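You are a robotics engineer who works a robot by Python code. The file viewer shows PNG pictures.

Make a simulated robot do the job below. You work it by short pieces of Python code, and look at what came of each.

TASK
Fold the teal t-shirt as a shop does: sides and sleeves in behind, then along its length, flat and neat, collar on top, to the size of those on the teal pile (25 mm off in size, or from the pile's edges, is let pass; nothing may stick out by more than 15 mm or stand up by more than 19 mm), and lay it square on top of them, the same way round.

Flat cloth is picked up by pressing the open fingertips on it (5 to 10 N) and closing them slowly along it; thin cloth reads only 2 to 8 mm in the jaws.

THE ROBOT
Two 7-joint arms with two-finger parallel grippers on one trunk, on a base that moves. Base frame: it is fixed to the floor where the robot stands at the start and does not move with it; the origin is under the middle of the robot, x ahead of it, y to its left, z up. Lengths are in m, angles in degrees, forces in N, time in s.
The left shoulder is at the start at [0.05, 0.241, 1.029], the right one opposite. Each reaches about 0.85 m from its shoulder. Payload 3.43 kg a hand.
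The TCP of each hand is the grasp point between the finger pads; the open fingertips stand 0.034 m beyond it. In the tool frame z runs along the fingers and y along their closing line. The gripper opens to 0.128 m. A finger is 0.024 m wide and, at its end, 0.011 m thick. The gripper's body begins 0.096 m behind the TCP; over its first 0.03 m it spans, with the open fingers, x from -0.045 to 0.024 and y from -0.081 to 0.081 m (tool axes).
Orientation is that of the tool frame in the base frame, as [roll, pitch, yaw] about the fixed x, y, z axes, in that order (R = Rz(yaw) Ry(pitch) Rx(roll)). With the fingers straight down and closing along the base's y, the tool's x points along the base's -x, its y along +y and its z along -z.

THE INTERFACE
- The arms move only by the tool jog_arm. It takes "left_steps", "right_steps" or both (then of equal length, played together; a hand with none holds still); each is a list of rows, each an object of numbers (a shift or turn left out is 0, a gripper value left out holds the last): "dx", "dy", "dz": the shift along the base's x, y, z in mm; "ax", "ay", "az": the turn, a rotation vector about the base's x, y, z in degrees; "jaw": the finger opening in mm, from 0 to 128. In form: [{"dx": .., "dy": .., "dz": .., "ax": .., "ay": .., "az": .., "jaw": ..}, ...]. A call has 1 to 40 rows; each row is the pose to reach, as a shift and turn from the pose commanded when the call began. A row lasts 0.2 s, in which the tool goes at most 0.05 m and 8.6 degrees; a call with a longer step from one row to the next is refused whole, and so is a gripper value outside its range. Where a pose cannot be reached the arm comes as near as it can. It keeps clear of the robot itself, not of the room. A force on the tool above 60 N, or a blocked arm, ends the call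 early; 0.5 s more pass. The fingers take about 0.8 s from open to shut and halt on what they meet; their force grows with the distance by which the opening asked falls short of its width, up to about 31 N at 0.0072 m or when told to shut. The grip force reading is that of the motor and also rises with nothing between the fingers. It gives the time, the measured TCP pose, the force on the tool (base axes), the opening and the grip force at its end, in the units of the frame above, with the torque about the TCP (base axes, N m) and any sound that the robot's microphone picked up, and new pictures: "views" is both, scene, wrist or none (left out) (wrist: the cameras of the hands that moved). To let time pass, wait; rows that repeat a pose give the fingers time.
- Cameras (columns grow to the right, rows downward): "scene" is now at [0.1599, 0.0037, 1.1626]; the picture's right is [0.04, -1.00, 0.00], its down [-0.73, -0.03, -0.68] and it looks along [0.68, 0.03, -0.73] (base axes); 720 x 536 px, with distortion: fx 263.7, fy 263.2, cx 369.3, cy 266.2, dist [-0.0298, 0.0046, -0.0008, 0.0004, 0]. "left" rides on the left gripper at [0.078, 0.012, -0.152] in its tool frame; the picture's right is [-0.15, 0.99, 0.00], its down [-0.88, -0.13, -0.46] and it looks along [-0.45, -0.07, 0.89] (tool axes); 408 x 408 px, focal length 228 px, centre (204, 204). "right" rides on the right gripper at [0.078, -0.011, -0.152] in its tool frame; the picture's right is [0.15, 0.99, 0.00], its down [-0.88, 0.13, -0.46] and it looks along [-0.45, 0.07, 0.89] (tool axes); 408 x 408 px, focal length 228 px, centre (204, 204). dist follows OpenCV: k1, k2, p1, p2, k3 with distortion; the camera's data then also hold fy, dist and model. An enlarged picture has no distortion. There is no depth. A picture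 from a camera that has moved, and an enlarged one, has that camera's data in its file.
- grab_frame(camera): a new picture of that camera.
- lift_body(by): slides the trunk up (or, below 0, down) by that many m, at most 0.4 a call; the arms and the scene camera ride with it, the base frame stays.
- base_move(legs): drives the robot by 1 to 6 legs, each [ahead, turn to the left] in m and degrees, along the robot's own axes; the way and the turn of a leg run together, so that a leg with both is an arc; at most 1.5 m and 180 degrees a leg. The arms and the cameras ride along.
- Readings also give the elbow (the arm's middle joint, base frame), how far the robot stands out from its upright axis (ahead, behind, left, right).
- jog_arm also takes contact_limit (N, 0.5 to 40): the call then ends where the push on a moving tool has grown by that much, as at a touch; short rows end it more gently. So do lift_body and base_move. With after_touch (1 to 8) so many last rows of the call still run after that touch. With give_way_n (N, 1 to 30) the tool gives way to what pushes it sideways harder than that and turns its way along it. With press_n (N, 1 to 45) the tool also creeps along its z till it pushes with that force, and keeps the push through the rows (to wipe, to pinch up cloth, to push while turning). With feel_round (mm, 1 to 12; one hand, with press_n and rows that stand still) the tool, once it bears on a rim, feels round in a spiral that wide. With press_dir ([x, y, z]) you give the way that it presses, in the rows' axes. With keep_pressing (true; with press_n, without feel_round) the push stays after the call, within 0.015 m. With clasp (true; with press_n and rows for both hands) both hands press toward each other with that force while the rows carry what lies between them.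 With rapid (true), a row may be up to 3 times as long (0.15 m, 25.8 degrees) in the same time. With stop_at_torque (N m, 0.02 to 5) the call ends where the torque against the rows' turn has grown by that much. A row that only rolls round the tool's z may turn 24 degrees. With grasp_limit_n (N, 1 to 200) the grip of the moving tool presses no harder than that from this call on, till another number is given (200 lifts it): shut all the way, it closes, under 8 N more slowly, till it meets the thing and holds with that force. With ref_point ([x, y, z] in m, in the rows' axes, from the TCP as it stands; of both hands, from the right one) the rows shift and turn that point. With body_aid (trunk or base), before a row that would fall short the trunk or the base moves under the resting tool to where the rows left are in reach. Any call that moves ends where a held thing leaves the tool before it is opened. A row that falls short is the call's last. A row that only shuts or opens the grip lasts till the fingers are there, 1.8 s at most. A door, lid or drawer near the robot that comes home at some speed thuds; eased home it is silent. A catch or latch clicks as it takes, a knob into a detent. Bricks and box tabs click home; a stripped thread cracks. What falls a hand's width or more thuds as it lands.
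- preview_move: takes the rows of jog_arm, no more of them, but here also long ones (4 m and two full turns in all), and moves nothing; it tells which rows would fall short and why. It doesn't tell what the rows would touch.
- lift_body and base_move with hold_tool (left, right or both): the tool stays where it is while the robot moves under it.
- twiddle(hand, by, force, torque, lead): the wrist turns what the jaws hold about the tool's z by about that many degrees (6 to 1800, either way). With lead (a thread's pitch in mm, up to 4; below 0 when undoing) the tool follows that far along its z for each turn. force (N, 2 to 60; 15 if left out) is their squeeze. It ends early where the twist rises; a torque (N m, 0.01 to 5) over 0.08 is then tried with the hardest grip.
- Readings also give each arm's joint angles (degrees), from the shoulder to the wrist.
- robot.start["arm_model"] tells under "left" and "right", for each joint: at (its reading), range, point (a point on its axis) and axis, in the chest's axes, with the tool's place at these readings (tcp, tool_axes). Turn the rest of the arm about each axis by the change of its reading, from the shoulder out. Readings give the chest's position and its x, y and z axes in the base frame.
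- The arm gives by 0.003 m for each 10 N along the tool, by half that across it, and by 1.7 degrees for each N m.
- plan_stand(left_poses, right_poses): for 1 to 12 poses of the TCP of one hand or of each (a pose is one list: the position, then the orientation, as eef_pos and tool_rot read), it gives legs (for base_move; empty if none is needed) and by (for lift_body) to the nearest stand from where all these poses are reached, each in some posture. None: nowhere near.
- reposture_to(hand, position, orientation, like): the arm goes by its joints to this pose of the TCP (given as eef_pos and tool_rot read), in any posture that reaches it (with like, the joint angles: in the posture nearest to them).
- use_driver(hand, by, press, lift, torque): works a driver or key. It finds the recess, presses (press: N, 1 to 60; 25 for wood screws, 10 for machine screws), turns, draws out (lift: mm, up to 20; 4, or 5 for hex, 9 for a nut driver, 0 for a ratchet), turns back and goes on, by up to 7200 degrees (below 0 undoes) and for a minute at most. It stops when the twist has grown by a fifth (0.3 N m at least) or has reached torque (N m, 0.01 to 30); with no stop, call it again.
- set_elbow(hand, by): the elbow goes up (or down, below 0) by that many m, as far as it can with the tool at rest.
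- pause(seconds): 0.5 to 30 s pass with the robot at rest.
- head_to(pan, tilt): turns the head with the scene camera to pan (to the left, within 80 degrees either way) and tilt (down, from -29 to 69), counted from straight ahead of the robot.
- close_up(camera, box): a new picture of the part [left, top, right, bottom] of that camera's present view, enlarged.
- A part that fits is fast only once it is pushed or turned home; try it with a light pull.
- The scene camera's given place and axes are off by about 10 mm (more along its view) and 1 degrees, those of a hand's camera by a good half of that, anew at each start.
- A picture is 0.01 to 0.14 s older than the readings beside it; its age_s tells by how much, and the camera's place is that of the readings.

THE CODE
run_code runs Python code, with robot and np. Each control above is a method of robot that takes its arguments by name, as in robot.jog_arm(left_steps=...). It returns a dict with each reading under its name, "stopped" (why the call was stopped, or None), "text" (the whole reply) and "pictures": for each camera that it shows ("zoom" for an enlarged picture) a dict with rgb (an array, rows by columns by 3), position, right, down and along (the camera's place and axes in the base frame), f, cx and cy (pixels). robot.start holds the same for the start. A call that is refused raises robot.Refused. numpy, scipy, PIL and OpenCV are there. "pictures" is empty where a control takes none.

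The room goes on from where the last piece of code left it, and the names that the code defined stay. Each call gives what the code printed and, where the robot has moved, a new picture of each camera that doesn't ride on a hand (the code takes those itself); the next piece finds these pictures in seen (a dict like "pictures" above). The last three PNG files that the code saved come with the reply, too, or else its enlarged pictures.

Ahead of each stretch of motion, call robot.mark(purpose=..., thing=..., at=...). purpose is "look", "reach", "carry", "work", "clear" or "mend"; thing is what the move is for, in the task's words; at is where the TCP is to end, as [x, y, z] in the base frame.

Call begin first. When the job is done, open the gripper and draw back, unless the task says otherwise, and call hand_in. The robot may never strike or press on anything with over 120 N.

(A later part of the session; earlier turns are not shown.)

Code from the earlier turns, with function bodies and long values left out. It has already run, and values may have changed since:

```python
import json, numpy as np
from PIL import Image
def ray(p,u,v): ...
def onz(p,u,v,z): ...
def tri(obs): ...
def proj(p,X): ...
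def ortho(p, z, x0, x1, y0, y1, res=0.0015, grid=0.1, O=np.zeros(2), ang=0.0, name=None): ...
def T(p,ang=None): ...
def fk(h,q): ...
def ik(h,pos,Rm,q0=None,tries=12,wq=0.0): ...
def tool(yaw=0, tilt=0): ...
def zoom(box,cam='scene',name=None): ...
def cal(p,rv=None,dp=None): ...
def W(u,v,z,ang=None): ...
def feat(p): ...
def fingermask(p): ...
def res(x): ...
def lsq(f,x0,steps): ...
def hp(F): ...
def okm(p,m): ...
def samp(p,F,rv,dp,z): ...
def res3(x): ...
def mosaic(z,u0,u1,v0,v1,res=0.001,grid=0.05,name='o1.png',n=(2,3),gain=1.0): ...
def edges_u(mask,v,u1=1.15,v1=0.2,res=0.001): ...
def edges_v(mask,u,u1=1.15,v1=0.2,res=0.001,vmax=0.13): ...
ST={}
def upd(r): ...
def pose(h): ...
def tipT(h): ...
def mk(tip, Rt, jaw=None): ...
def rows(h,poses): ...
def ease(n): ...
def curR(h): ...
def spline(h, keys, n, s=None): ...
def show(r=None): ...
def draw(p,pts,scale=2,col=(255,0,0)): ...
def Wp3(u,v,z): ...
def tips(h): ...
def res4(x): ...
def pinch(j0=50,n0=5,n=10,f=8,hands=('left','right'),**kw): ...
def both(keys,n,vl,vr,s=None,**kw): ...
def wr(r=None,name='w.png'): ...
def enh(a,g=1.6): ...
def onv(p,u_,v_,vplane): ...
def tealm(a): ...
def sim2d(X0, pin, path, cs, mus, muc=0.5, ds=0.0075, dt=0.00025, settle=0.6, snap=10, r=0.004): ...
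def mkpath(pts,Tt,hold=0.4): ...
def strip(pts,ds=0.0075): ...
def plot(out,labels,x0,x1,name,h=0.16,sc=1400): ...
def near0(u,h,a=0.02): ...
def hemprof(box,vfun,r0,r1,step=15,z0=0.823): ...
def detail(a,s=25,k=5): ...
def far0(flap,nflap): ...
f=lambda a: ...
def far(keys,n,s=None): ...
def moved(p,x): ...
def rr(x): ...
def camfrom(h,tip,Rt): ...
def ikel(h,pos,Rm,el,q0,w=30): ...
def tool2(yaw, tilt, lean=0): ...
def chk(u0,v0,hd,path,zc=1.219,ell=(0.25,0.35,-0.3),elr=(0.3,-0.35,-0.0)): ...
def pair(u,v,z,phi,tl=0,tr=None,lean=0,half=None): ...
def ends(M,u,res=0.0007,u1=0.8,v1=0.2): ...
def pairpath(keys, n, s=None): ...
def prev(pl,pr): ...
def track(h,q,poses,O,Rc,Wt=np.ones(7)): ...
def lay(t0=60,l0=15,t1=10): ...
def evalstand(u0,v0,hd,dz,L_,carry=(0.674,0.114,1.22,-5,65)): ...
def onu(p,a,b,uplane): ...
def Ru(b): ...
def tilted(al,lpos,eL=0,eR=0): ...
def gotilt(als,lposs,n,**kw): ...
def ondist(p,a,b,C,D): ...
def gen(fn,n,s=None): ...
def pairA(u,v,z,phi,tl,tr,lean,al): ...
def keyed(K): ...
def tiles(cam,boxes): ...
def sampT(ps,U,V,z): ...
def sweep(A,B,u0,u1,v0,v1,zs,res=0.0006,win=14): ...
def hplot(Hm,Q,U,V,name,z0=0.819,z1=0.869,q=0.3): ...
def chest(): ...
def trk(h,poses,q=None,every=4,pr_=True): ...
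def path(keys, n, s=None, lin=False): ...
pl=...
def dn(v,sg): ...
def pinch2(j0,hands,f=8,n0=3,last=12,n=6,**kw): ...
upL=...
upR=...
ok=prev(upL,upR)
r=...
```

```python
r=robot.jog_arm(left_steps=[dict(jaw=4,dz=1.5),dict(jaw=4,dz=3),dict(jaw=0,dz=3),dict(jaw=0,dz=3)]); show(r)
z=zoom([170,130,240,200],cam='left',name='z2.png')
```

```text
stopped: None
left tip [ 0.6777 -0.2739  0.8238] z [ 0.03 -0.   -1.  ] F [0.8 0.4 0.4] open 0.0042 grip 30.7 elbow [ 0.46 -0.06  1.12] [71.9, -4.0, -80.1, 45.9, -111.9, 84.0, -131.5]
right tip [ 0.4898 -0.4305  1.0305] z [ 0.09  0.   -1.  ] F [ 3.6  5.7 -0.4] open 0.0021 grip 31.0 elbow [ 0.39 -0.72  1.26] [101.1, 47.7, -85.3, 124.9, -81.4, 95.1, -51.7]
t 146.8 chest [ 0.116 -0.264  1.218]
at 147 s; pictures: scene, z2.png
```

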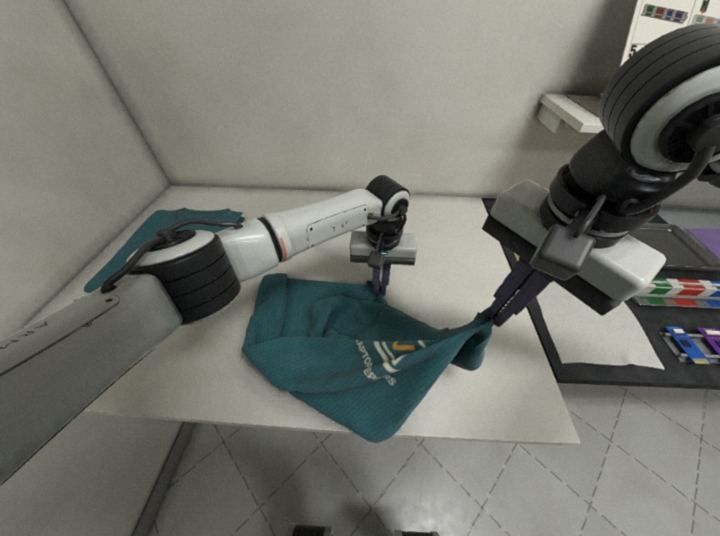

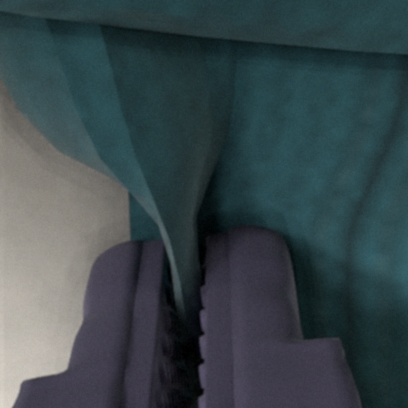

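```python
upL=spline('left',[(0.3,(0.67,-0.17,1.02),tool(35,15),None),(0.65,(0.76,0.015,1.23),tool(75,48),None),(1,(0.93,0.082,1.335),tool(90,75),None)],30)
upR=spline('right',[(0.3,(0.57,-0.47,1.11),tool(-62,18),None),(0.65,(0.75,-0.55,1.25),tool(-82,48),None),(1,(0.93,-0.572,1.335),tool(-90,75),None)],30)
if prev(upL,upR):
    robot.mark(purpose='mend',thing='teal t-shirt',at=[float(x) for x in upL[-1][0]])
    r=robot.jog_arm(left_steps=rows('left',upL),right_steps=rows('right',upR)); show(r); P=wr()
```

```text
every row is in reach
max step 0.038 6.1
stopped: None
left tip [0.9293 0.0823 1.3324] z [ 0.97  0.   -0.25] F [-1.  -2.7 -4.5] open 0.0042 grip 30.7 elbow [0.43 0.15 1.23] [90.5, 35.0, -49.6, 61.3, -135.4, 52.8, -70.3]
right tip [ 0.9301 -0.5707  1.3339] z [ 0.97 -0.01 -0.26] F [ 3.3  8.4 -4.1] open 0.0021 grip 30.7 elbow [ 0.42 -0.68  1.28] [103.7, 38.2, -77.2, 64.0, -127.1, 47.5, -54.6]
t 153.3 chest [ 0.116 -0.264  1.218]
at 153 s; pictures: scene, w.png
```

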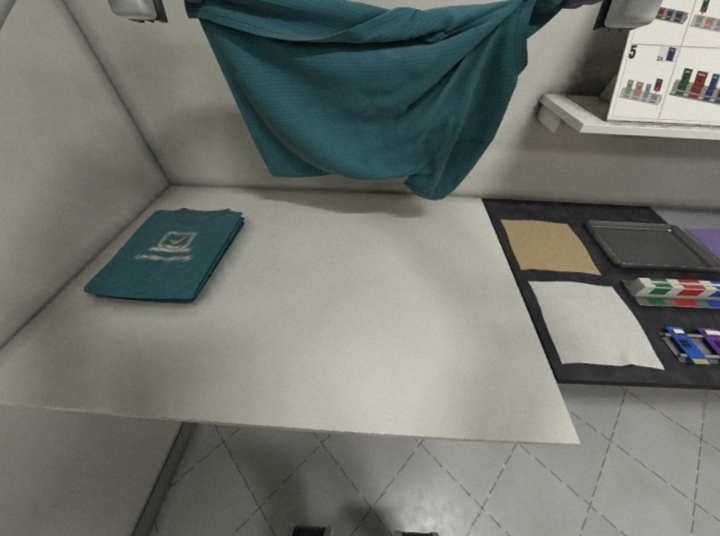

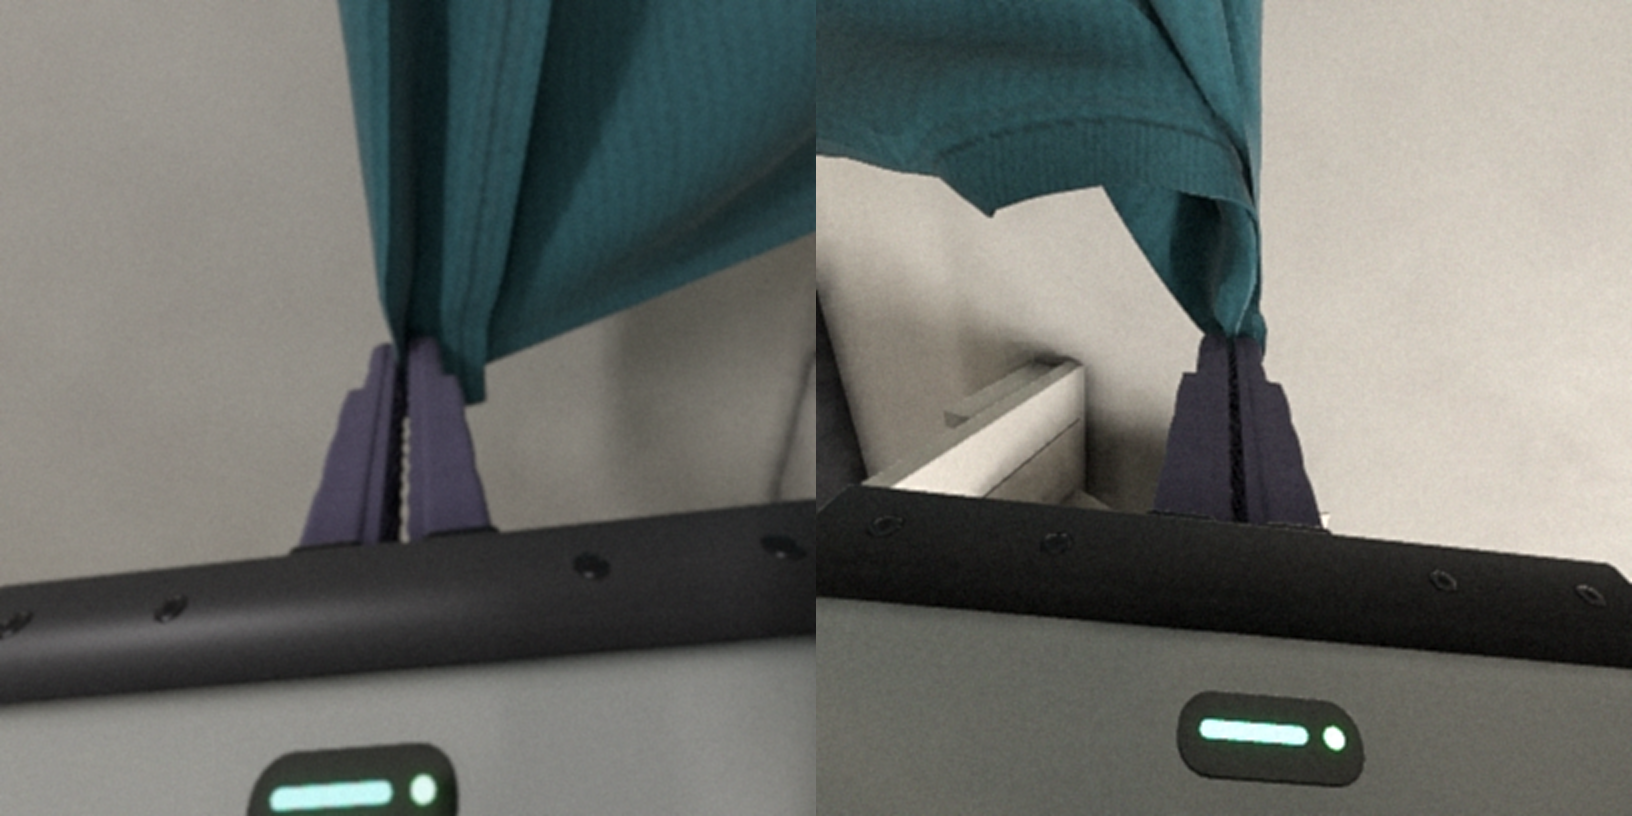

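```python
show()
z=cal(zoom([170,0,590,230],name='z1.png'))
s=cal(robot.grab_frame(camera='scene')['pictures']['scene'])
print(T(np.array(s['position'])).round(3))
for nm,px in [('hem corner',(274,177)),('armpit',(405,181)),('sleeve low',(437,199)),('r edge',(527,65)),('top mid',(390,8))]:
    print(nm,[T(onu(s,px[0],px[1],u)).round(3) for u in (0.90,0.94,0.98)])
```

```text
left tip [0.9293 0.0823 1.3324] z [ 0.97  0.   -0.25] F [-1.  -2.7 -4.5] open 0.0042 grip 30.7 elbow [0.43 0.15 1.23] [90.5, 35.0, -49.6, 61.3, -135.4, 52.8, -70.3]
right tip [ 0.9301 -0.5707  1.3339] z [ 0.97 -0.01 -0.26] F [ 3.3  8.4 -4.1] open 0.0021 grip 30.7 elbow [ 0.42 -0.68  1.28] [103.7, 38.2, -77.2, 64.0, -127.1, 47.5, -54.6]
t 153.3 chest [ 0.116 -0.264  1.218]
[ 0.29  -0.259  1.342]
hem corner [array([ 0.82 , -0.37 ,  0.994]), array([ 0.864, -0.371,  0.972]), array([ 0.908, -0.372,  0.949])]
armpit [array([ 0.679, -0.675,  0.997]), array([ 0.713, -0.695,  0.975]), array([ 0.747, -0.716,  0.952])]
sleeve low [array([ 0.64 , -0.757,  0.949]), array([ 0.672, -0.783,  0.923]), array([ 0.704, -0.809,  0.897])]
r edge [array([ 0.595, -0.854,  1.245]), array([ 0.624, -0.886,  1.239]), array([ 0.653, -0.919,  1.232])]
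top mid [array([ 0.704, -0.619,  1.315]), array([ 0.74 , -0.636,  1.313]), array([ 0.777, -0.654,  1.311])]
at 156 s; pictures: z1.png
```

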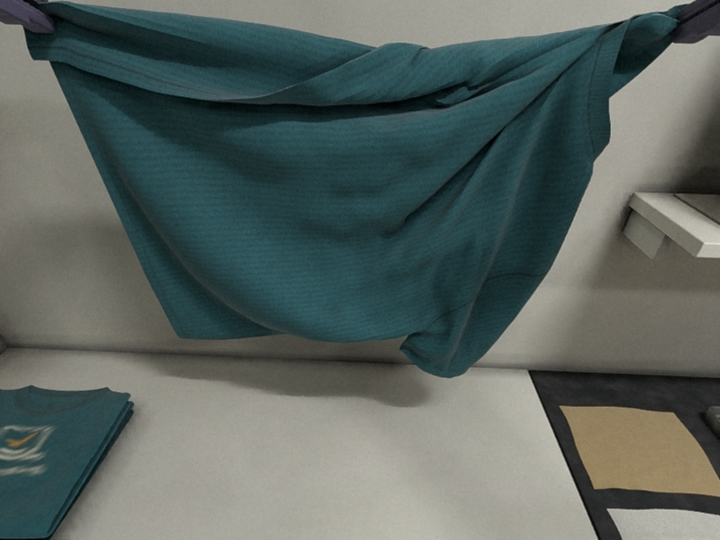

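```python
for nm,px in [('hem corner',(274,177)),('armpit',(405,181)),('sleeve low',(437,199)),('r edge',(527,65)),('top mid',(390,22))]:
    print(nm,[np.round(onu(s,px[0],px[1],u),3) for u in (0.90,0.94,0.98)])
for nm,px in [('top mid',(365,47)),('L tip',(52,25)),('R tip',(675,25)),('collar tip2',(597,160)),('shoulder pt',(548,272)),('hem corner',(180,337))]:
    print(nm,np.round(onu(z,px[0],px[1],0.93),3))
P=wr()
```

```text
hem corner [array([0.9  , 0.011, 0.994]), array([0.94 , 0.028, 0.972]), array([0.98 , 0.046, 0.949])]
armpit [array([ 0.9  , -0.325,  0.997]), array([ 0.94 , -0.329,  0.975]), array([ 0.98 , -0.333,  0.952])]
sleeve low [array([ 0.9  , -0.415,  0.949]), array([ 0.94 , -0.426,  0.923]), array([ 0.98 , -0.436,  0.897])]
r edge [array([ 0.9  , -0.522,  1.245]), array([ 0.94 , -0.54 ,  1.239]), array([ 0.98 , -0.557,  1.232])]
top mid [array([ 0.9  , -0.265,  1.297]), array([ 0.94 , -0.265,  1.294]), array([ 0.98 , -0.266,  1.291])]
top mid [ 0.93  -0.252  1.313]
L tip [0.93  0.073 1.323]
R tip [ 0.93  -0.557  1.334]
collar tip2 [ 0.93  -0.53   1.224]
shoulder pt [ 0.93  -0.519  1.096]
hem corner [0.93  0.03  0.973]
at 157 s; pictures: w.png
```

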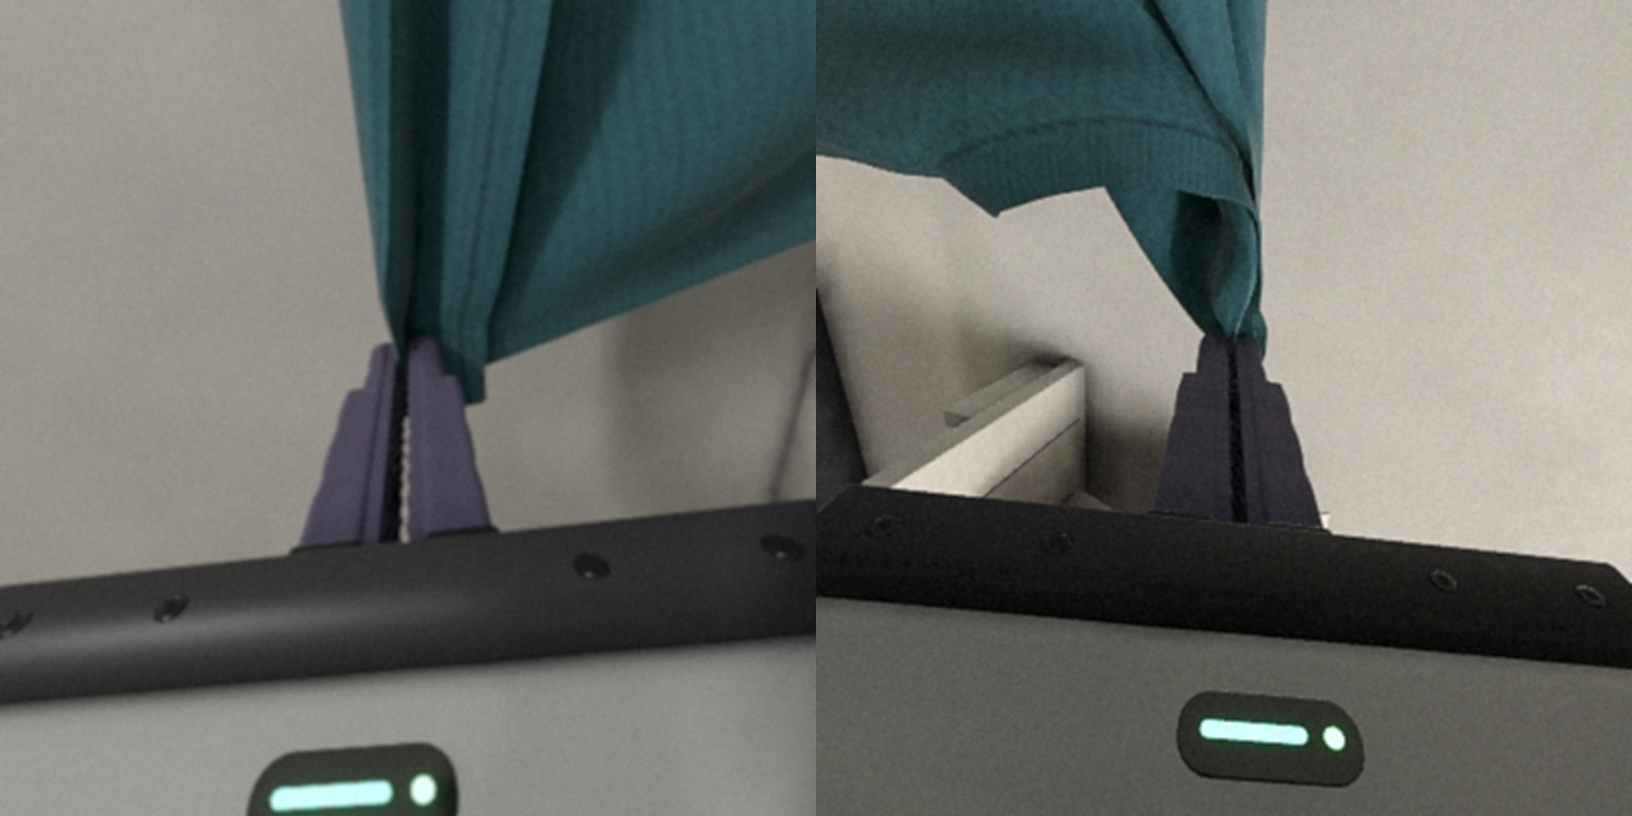

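```python
pl=spline('left',[(1,(0.925,0.092,1.275),tool(90,72),None)],5); pr=spline('right',[(1,(0.925,-0.576,1.275),tool(-90,72),None)],5)
if prev(pl,pr):
    robot.mark(purpose='mend',thing='teal t-shirt',at=[float(x) for x in pl[-1][0]])
    r=robot.jog_arm(left_steps=rows('left',pl),right_steps=rows('right',pr)); show(r)
z=cal(zoom([170,10,590,260],name='z1.png')); P=wr()
```

```text
every row is in reach
max step 0.014 0.9
stopped: None
left tip [0.9251 0.0923 1.2749] z [ 0.95 -0.   -0.31] F [-1.  -4.5 -4. ] open 0.0042 grip 31.0 elbow [0.42 0.16 1.21] [85.5, 38.3, -50.1, 64.9, -133.9, 52.6, -69.5]
right tip [ 0.925  -0.5757  1.2751] z [ 0.95  0.   -0.3 ] F [ 2.9  9.6 -2.3] open 0.0021 grip 30.9 elbow [ 0.41 -0.7   1.26] [100.2, 42.2, -80.2, 69.7, -128.2, 45.5, -50.4]
t 158.8 chest [ 0.117 -0.264  1.218]
at 159 s; pictures: scene, z1.png, w.png
```

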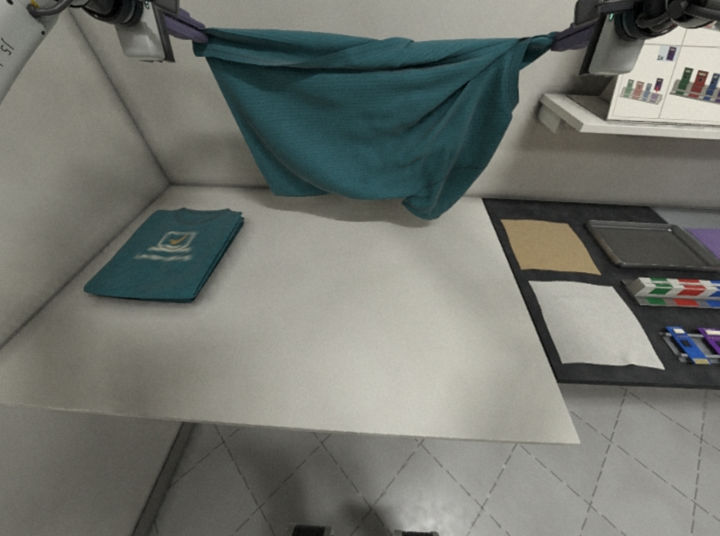

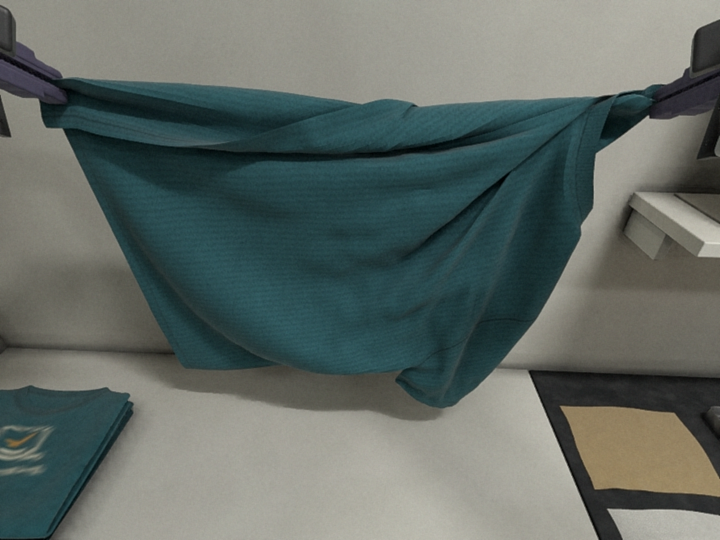

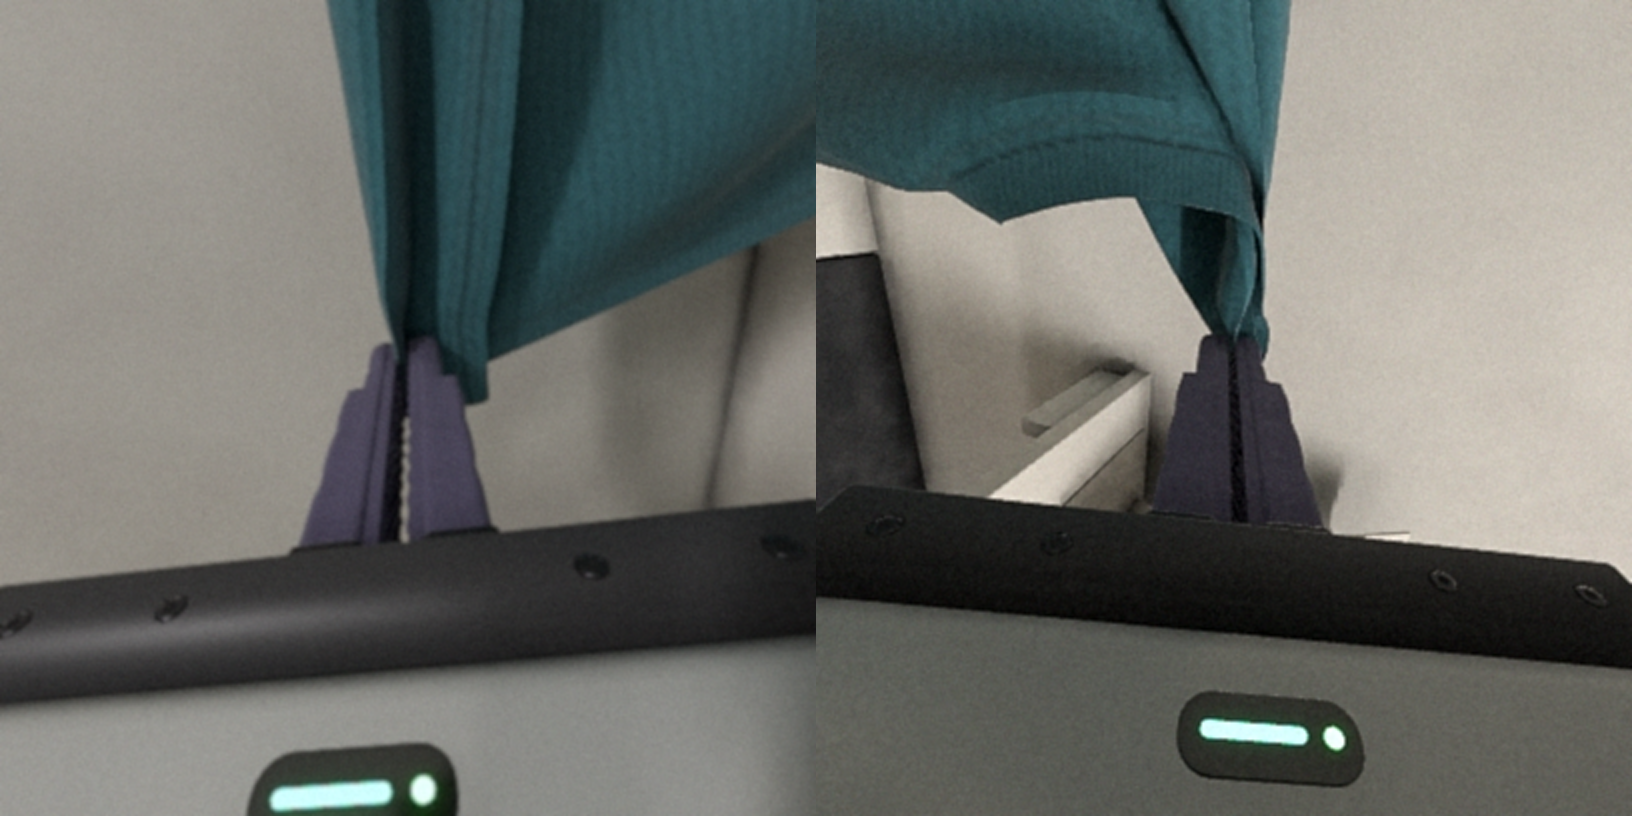

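```python
def lay(v0,v1,sg,u0=0.925,z0=1.275,t0=72):
    return path([(0,(u0,v0,z0),tool(sg*90,t0),None),(0.07,(u0-0.03,v0,z0-0.032),tool(sg*90,t0-4),None),(0.5,(0.675,v0,1.045),tool(sg*90,40),None),(0.85,(0.497,v0,0.89),tool(sg*90,10),None),(1,(0.425,v1,0.835),tool(sg*90,0),None)],36,lin=True)
pl=lay(0.092,0.088,1); pr=lay(-0.576,-0.573,-1)
if prev(pl,pr):
    robot.mark(purpose='mend',thing='teal t-shirt',at=[float(x) for x in pl[-1][0]])
    r=robot.jog_arm(left_steps=rows('left',pl),right_steps=rows('right',pr)); show(r)
raw=mosaic(0.824,0.33,1.05,-0.70,0.30,res=0.001,gain=1.5,n=(2,3))
```

```text
every row is in reach
max step 0.023 3.0
stopped: None
left tip [0.4247 0.0881 0.8353] z [ 0. -0. -1.] F [ 1.7 -2.5 -1. ] open 0.0042 grip 31.1 elbow [0.21 0.28 1.18] [39.3, 82.3, -61.1, 127.8, -108.2, 76.9, -44.4]
right tip [ 0.425  -0.5741  0.8361] z [-0.  0. -1.] F [3.3 8.6 0.7] open 0.0018 grip 31.0 elbow [ 0.25 -0.8   1.19] [75.8, 77.9, -100.2, 131.0, -108.3, 74.1, -33.3]
t 168.0 chest [ 0.116 -0.264  1.218]
at 168 s; pictures: scene, o1.png
```

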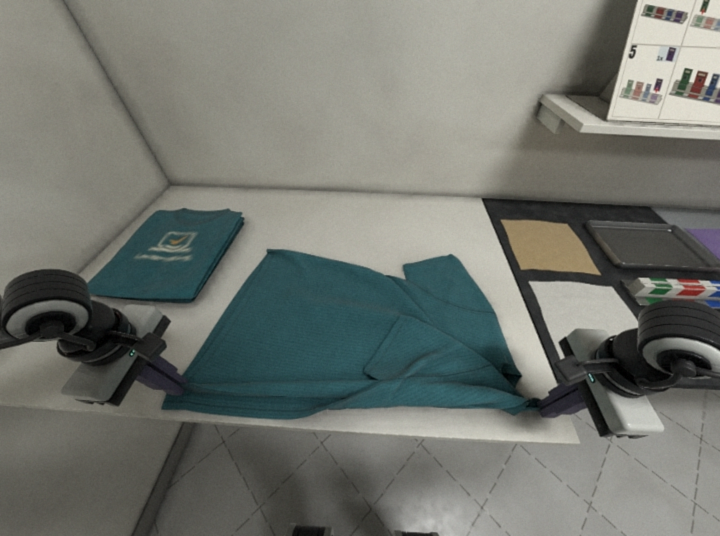

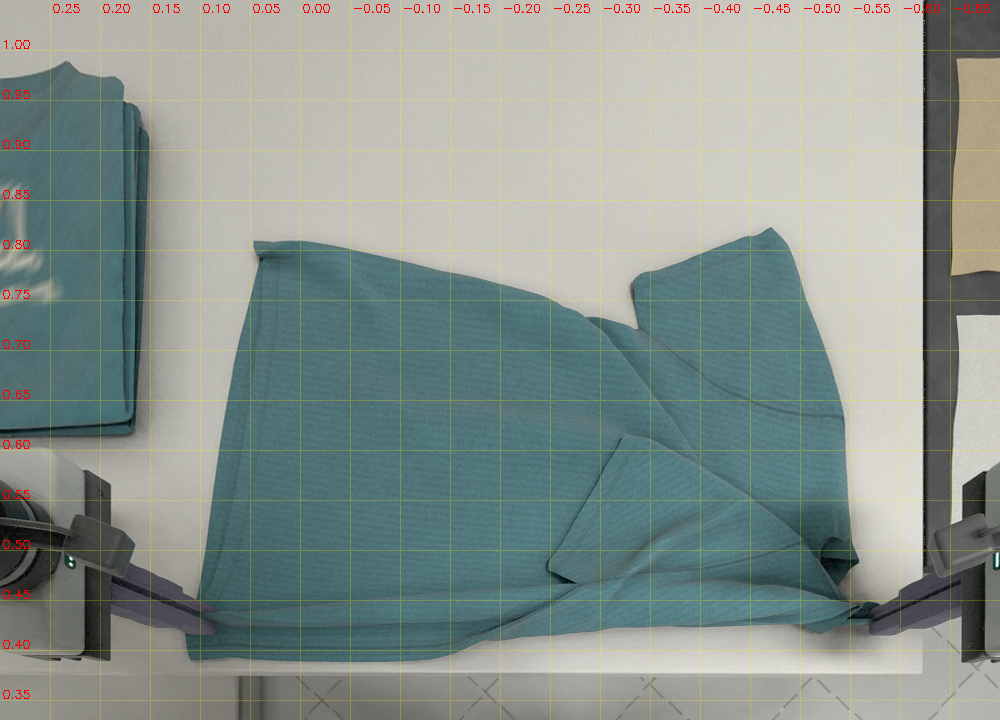

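```python
pl=[mk(tipT('left'),curR('left'),22)]*1+spline('left',[(0.3,(0.44,0.095,0.885),tool(90,0),36),(1,(0.69,0.052,0.88),tool(79,0),50)],12)
pr=[mk(tipT('right'),curR('right'),22)]*1+spline('right',[(0.3,(0.435,-0.58,0.885),tool(-92,0),36),(1,(0.562,-0.525,0.88),tool(-105,0),50)],12)
pl=[pl[0]]+[(p,R_,max(j,22)) for p,R_,j in pl[1:]]; pr=[pr[0]]+[(p,R_,max(j,22)) for p,R_,j in pr[1:]]
if prev(pl,pr):
    robot.mark(purpose='mend',thing='teal t-shirt',at=[float(x) for x in pl[-1][0]])
    r=robot.jog_arm(left_steps=rows('left',pl),right_steps=rows('right',pr)); show(r)
raw=mosaic(0.822,0.36,0.90,-0.66,0.20,res=0.0007,gain=1.5,n=(2,4),grid=0.05); P=wr()
```

```text
every row is in reach
max step 0.042 1.9
stopped: None
left tip [0.6902 0.0523 0.8805] z [-0.    0.01 -1.  ] F [ 1.1  0.6 -0.5] open 0.05 grip 0.0 elbow [0.41 0.15 1.13] [68.5, 36.8, -62.5, 65.4, -111.8, 95.4, -78.2]
right tip [ 0.562  -0.525   0.8795] z [-0. -0. -1.] F [4.2 9.3 0.7] open 0.05 grip 0.2 elbow [ 0.36 -0.74  1.19] [83.7, 54.7, -94.3, 105.5, -96.1, 82.3, -23.1]
t 172.8 chest [ 0.116 -0.264  1.217]
at 173 s; pictures: scene, o1.png, w.png
```

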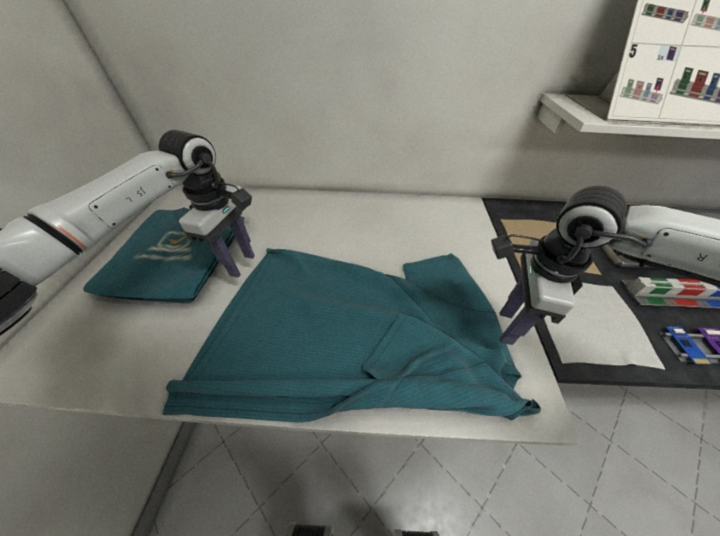

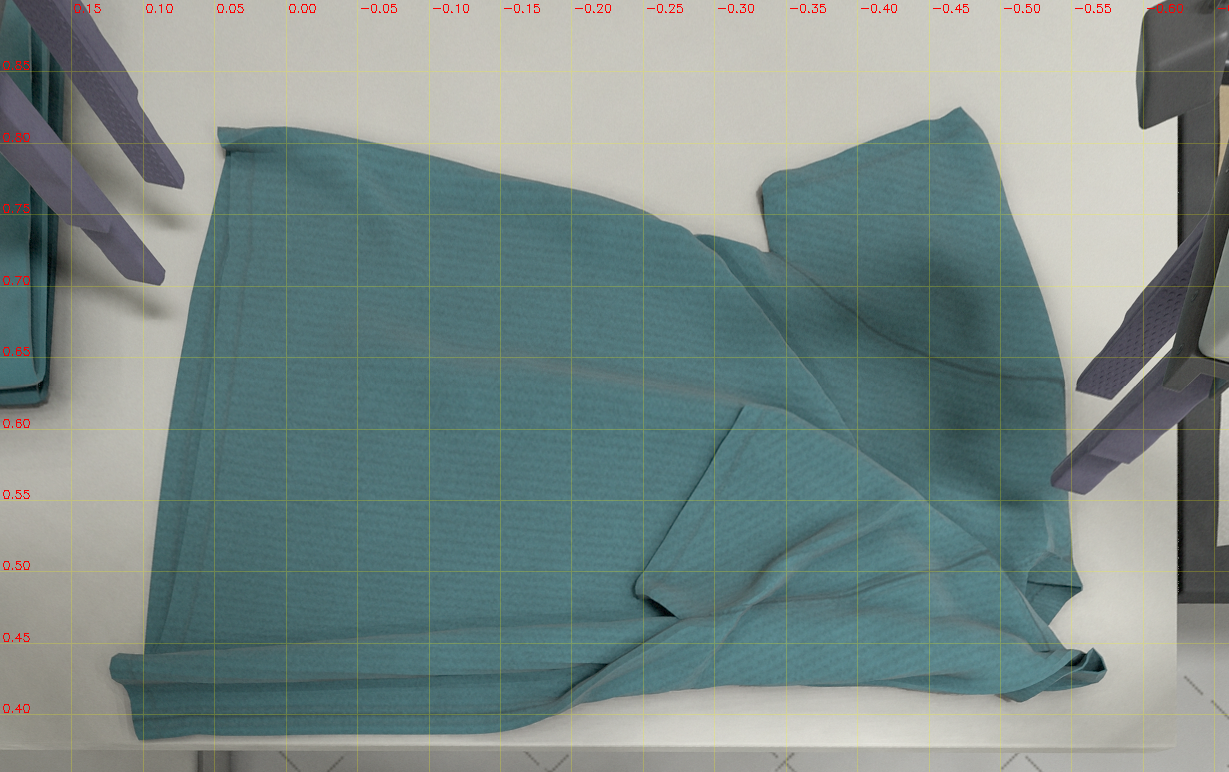

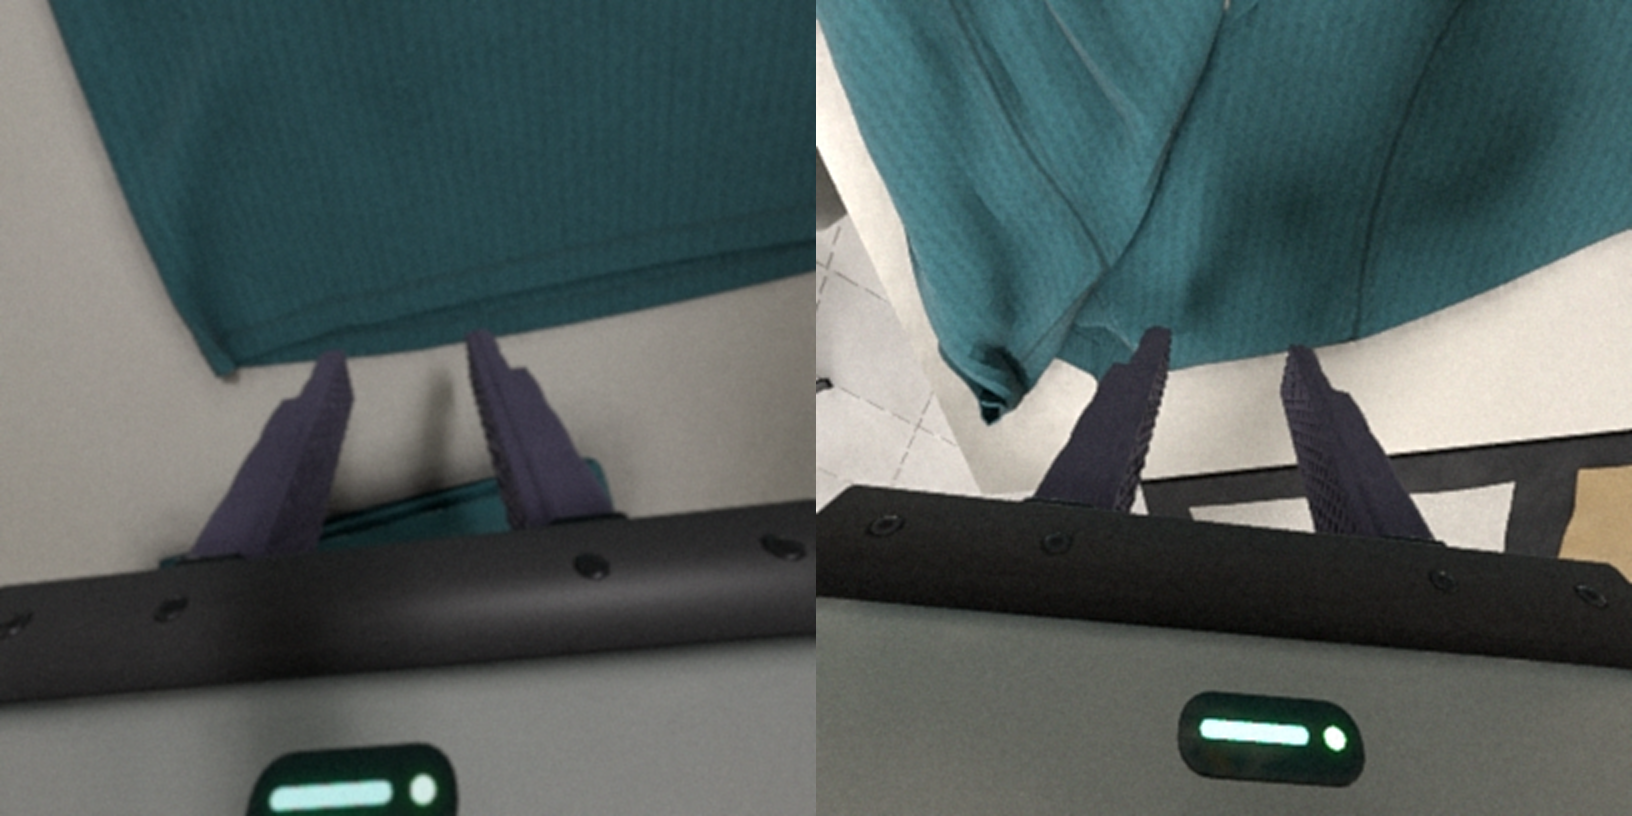

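```python
pl=spline('left',[(1,(0.700,0.032,0.826),tool(80,0),50)],4); pr=spline('right',[(1,(0.567,-0.522,0.826),tool(-105,0),50)],4)
robot.mark(purpose='reach',thing='teal t-shirt',at=[float(x) for x in pl[-1][0]])
r=robot.jog_arm(left_steps=rows('left',pl),right_steps=rows('right',pr)); show(r)
def pinch3(j0,hands=('left','right'),f=7,last=9,n=6,**kw):
    rw=[dict(jaw=j0)]*3+[dict(jaw=float(j)) for j in np.linspace(j0,last,n+1)[1:]]+[dict(jaw=last)]
    r=robot.jog_arm(**{h+'_steps':rw for h in hands},press_n=f,**kw); show(r)
    rw=[dict(jaw=0,dz=1.5),dict(jaw=0,dz=3),dict(jaw=0,dz=3)]
    r=robot.jog_arm(**{h+'_steps':rw for h in hands}); show(r); return r
r=pinch3(50)
def jaws(name='w.png',box=(130,100,290,230)):
    Image.fromarray(np.hstack([zoom(box,cam=h)['rgb'] for h in('left','right')])).save(name)
jaws()
```

```text
stopped: None
left tip [0.6994 0.0318 0.8264] z [-0.  0. -1.] F [ 1.3  0.  -0.9] open 0.05 grip 0.0 elbow [0.42 0.13 1.11] [65.4, 31.6, -64.5, 58.3, -113.8, 89.0, -78.4]
right tip [ 0.5664 -0.5226  0.8258] z [ 0.  0. -1.] F [3.8 8.6 0.5] open 0.05 grip 0.0 elbow [ 0.37 -0.74  1.17] [77.8, 52.6, -96.2, 101.8, -100.8, 75.9, -24.0]
t 174.1 chest [ 0.116 -0.264  1.217]
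stopped: None
left tip [0.7006 0.0315 0.8218] z [ 0.01 -0.01 -1.  ] F [ 2.4 -0.5  6. ] open 0.0088 grip 3.7 elbow [0.41 0.13 1.11] [64.8, 31.7, -64.5, 58.1, -113.8, 87.8, -78.4]
right tip [ 0.5669 -0.5218  0.822 ] z [ 0.  0. -1.] F [ 4.6 10.   5.6] open 0.008 grip 0.8 elbow [ 0.37 -0.74  1.17] [77.2, 52.2, -96.1, 101.1, -101.0, 75.5, -24.1]
t 179.5 chest [ 0.115 -0.264  1.217]
stopped: None
left tip [0.7005 0.0315 0.822 ] z [ 0.01 -0.01 -1.  ] F [2.5 0.2 2.9] open 0.0088 grip 3.3 elbow [0.41 0.13 1.11] [64.9, 31.7, -64.5, 58.3, -113.8, 87.9, -78.3]
right tip [ 0.5671 -0.5218  0.8224] z [ 0.  0. -1.] F [ 4.5 10.1  2.5] open 0.0038 grip 24.1 elbow [ 0.37 -0.74  1.17] [77.3, 52.4, -96.1, 101.3, -101.0, 75.5, -24.0]
t 180.2 chest [ 0.116 -0.264  1.217]
at 180 s; pictures: scene, w.png
```

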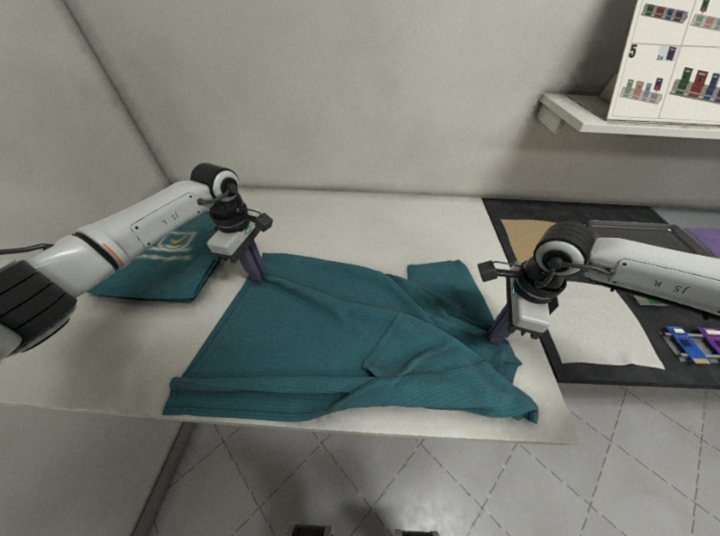

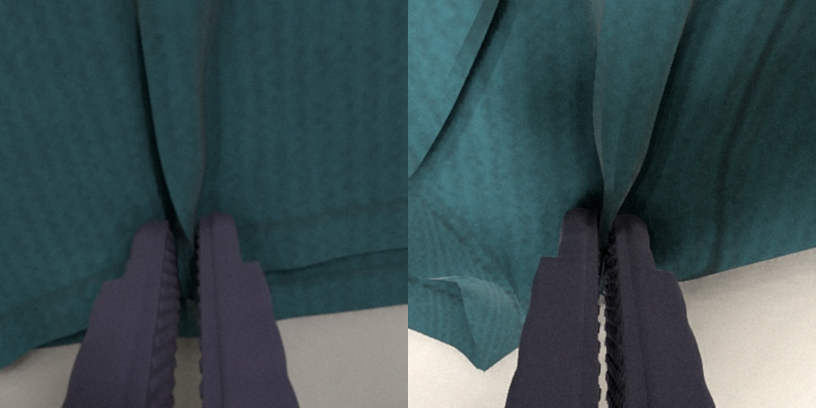

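```python
r=robot.pause(seconds=0.5); show(r)
```

```text
stopped: None
left tip [0.7005 0.0315 0.822 ] z [ 0.01 -0.01 -1.  ] F [ 2.6 -0.   3.1] open 0.0088 grip 3.5 elbow [0.41 0.13 1.11] [64.9, 31.7, -64.5, 58.3, -113.7, 87.9, -78.3]
right tip [ 0.5669 -0.5218  0.8223] z [ 0.  0. -1.] F [5.1 9.9 2.8] open 0.0038 grip 24.1 elbow [ 0.37 -0.74  1.17] [77.2, 52.4, -96.1, 101.3, -101.0, 75.5, -24.0]
t 180.9 chest [ 0.116 -0.264  1.217]
at 181 s; pictures: scene
```

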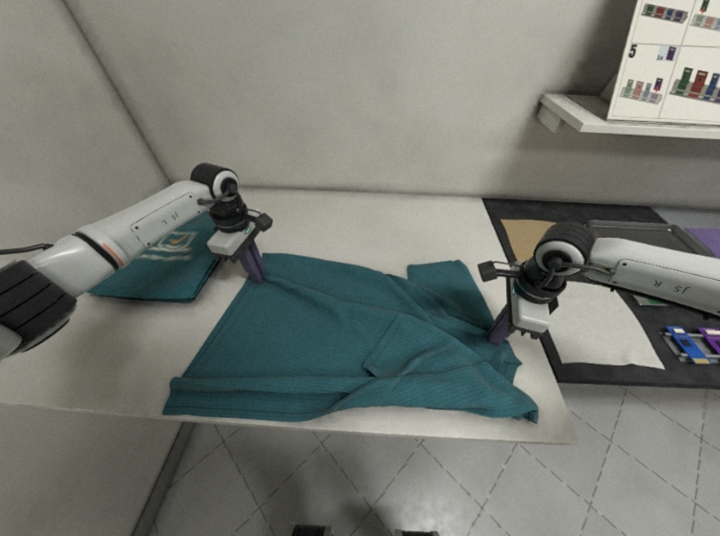

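```python
r=robot.jog_arm(left_steps=[dict(jaw=4,dz=1.5),dict(jaw=4,dz=3),dict(jaw=0,dz=3),dict(jaw=0,dz=3)],right_steps=[dict(dz=1.5),dict(dz=3),dict(dz=3),dict(dz=3)]); show(r)
jaws()
```

```text
stopped: None
left tip [0.7001 0.0319 0.8227] z [-0.   -0.01 -1.  ] F [ 2.7  0.5 -0.7] open 0.0042 grip 9.1 elbow [0.42 0.13 1.11] [65.1, 31.5, -64.5, 57.7, -113.5, 88.3, -78.6]
right tip [ 0.5663 -0.5218  0.8242] z [ 0.    0.01 -1.  ] F [5.3 9.5 0.3] open 0.0038 grip 23.9 elbow [ 0.37 -0.74  1.17] [77.4, 52.5, -96.0, 101.6, -100.9, 75.7, -23.9]
t 186.6 chest [ 0.116 -0.264  1.217]
at 187 s; pictures: scene, w.png
```

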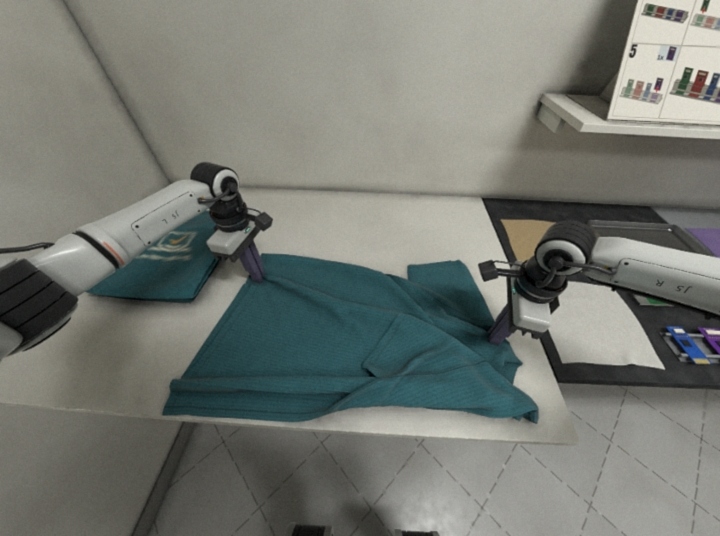

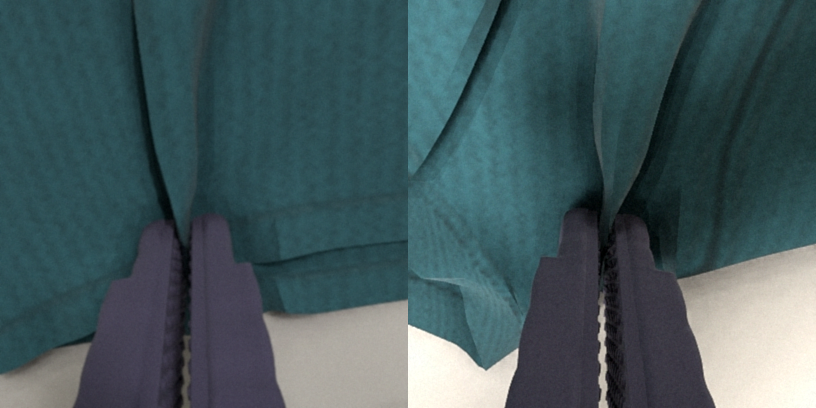

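```python
L0,R0_=tipT('left'),tipT('right'); print(np.linalg.norm(L0-R0_))
pl=spline('left',[(1,(0.695,0.04,0.875),tool(81,1),None)],4); pr=spline('right',[(1,(0.575,-0.523,0.875),tool(-103,1),None)],4)
pl=[(a,b,0) for a,b,c in pl]; pr=[(a,b,0) for a,b,c in pr]
robot.mark(purpose='work',thing='teal t-shirt',at=[float(x) for x in mk((0.413,0.10,0.835),tool(90,0))[0]])
r=robot.jog_arm(left_steps=rows('left',pl),right_steps=rows('right',pr)); show(r)
jaws()
```

```text
0.5696348893699654
stopped: None
left tip [0.6946 0.0401 0.8747] z [ 0.02  0.   -1.  ] F [ 1.7  0.9 -1.8] open 0.0042 grip 8.9 elbow [0.41 0.15 1.13] [68.1, 36.2, -63.3, 66.2, -112.1, 93.5, -74.6]
right tip [ 0.5751 -0.5236  0.8751] z [ 0.01  0.   -1.  ] F [4.2 9.6 0.4] open 0.0038 grip 24.2 elbow [ 0.37 -0.74  1.19] [82.2, 53.7, -93.0, 103.4, -97.3, 81.5, -25.9]
t 188.0 chest [ 0.116 -0.264  1.217]
at 188 s; pictures: scene, w.png
```

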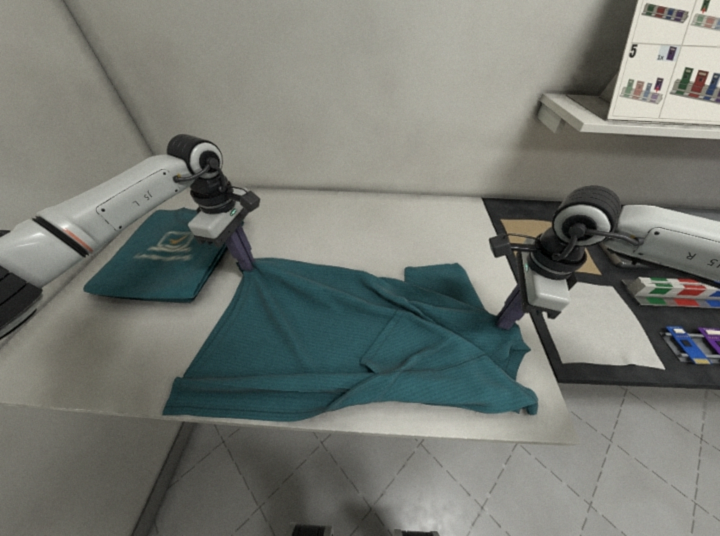

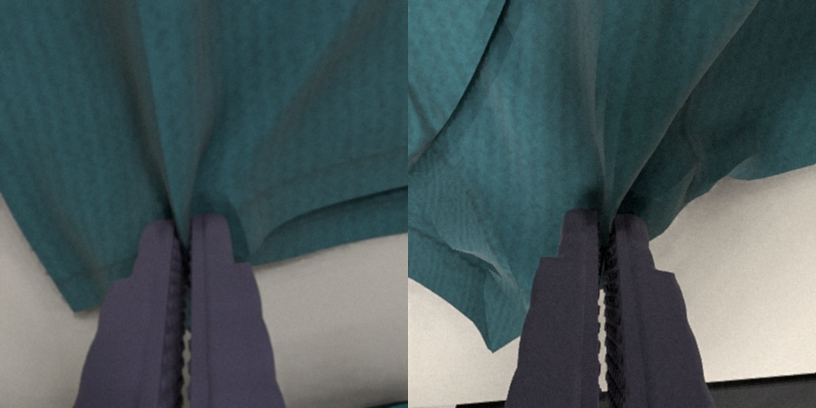

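```python
upL=spline('left',[(0.35,(0.70,0.075,1.08),tool(86,18),None),(0.7,(0.81,0.094,1.30),tool(90,56),None),(1,(0.98,0.098,1.365),tool(90,86),None)],28)
upR=spline('right',[(0.35,(0.65,-0.525,1.08),tool(-95,18),None),(0.7,(0.80,-0.522,1.30),tool(-90,56),None),(1,(0.98,-0.521,1.365),tool(-90,86),None)],28)
upL=[(a,b,0) for a,b,c in upL]; upR=[(a,b,0) for a,b,c in upR]
trk('left',upL,every=14); trk('right',upR,every=14)
if prev(upL,upR):
    r=robot.jog_arm(left_steps=rows('left',upL),right_steps=rows('right',upR),grasp_limit_n=30); show(r); P=wr()
    z=cal(zoom([170,0,590,250],name='z1.png'))
```

```text
left [  88.   50.  -49.   88. -113.   99.  -65.] [0.37 0.21 1.22] 0.0
  left [  93.   27.  -47.   42. -135.   34.  -81.] [0.44 0.11 1.24] 0.0
  left [  93.   27.  -47.   42. -135.   34.  -81.] [0.44 0.11 1.24] 0.0
  right [ 108.   50.  -79.   98. -101.   90.  -40.] [ 0.37 -0.73  1.29] 0.0
  right [ 103.   27.  -79.   51. -141.   35.  -44.] [ 0.45 -0.62  1.28] 0.0
  right [ 103.   27.  -79.   51. -141.   35.  -44.] [ 0.45 -0.62  1.28] 0.0
every row is in reach
max step 0.035 4.9
stopped: None
left tip [0.98   0.0977 1.3645] z [ 1.   -0.   -0.07] F [-1.3 -3.5 -5.2] open 0.0042 grip 8.5 elbow [0.44 0.11 1.25] [92.7, 27.5, -47.6, 42.3, -134.4, 34.4, -80.5]
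right tip [ 0.9805 -0.5202  1.3646] z [ 1.    0.   -0.07] F [ 2.5  9.6 -4.6] open 0.0038 grip 23.2 elbow [ 0.45 -0.62  1.28] [101.7, 26.8, -77.9, 51.3, -141.7, 34.6, -44.8]
t 194.4 chest [ 0.116 -0.264  1.219]
at 196 s; pictures: scene, w.png, z1.png
```

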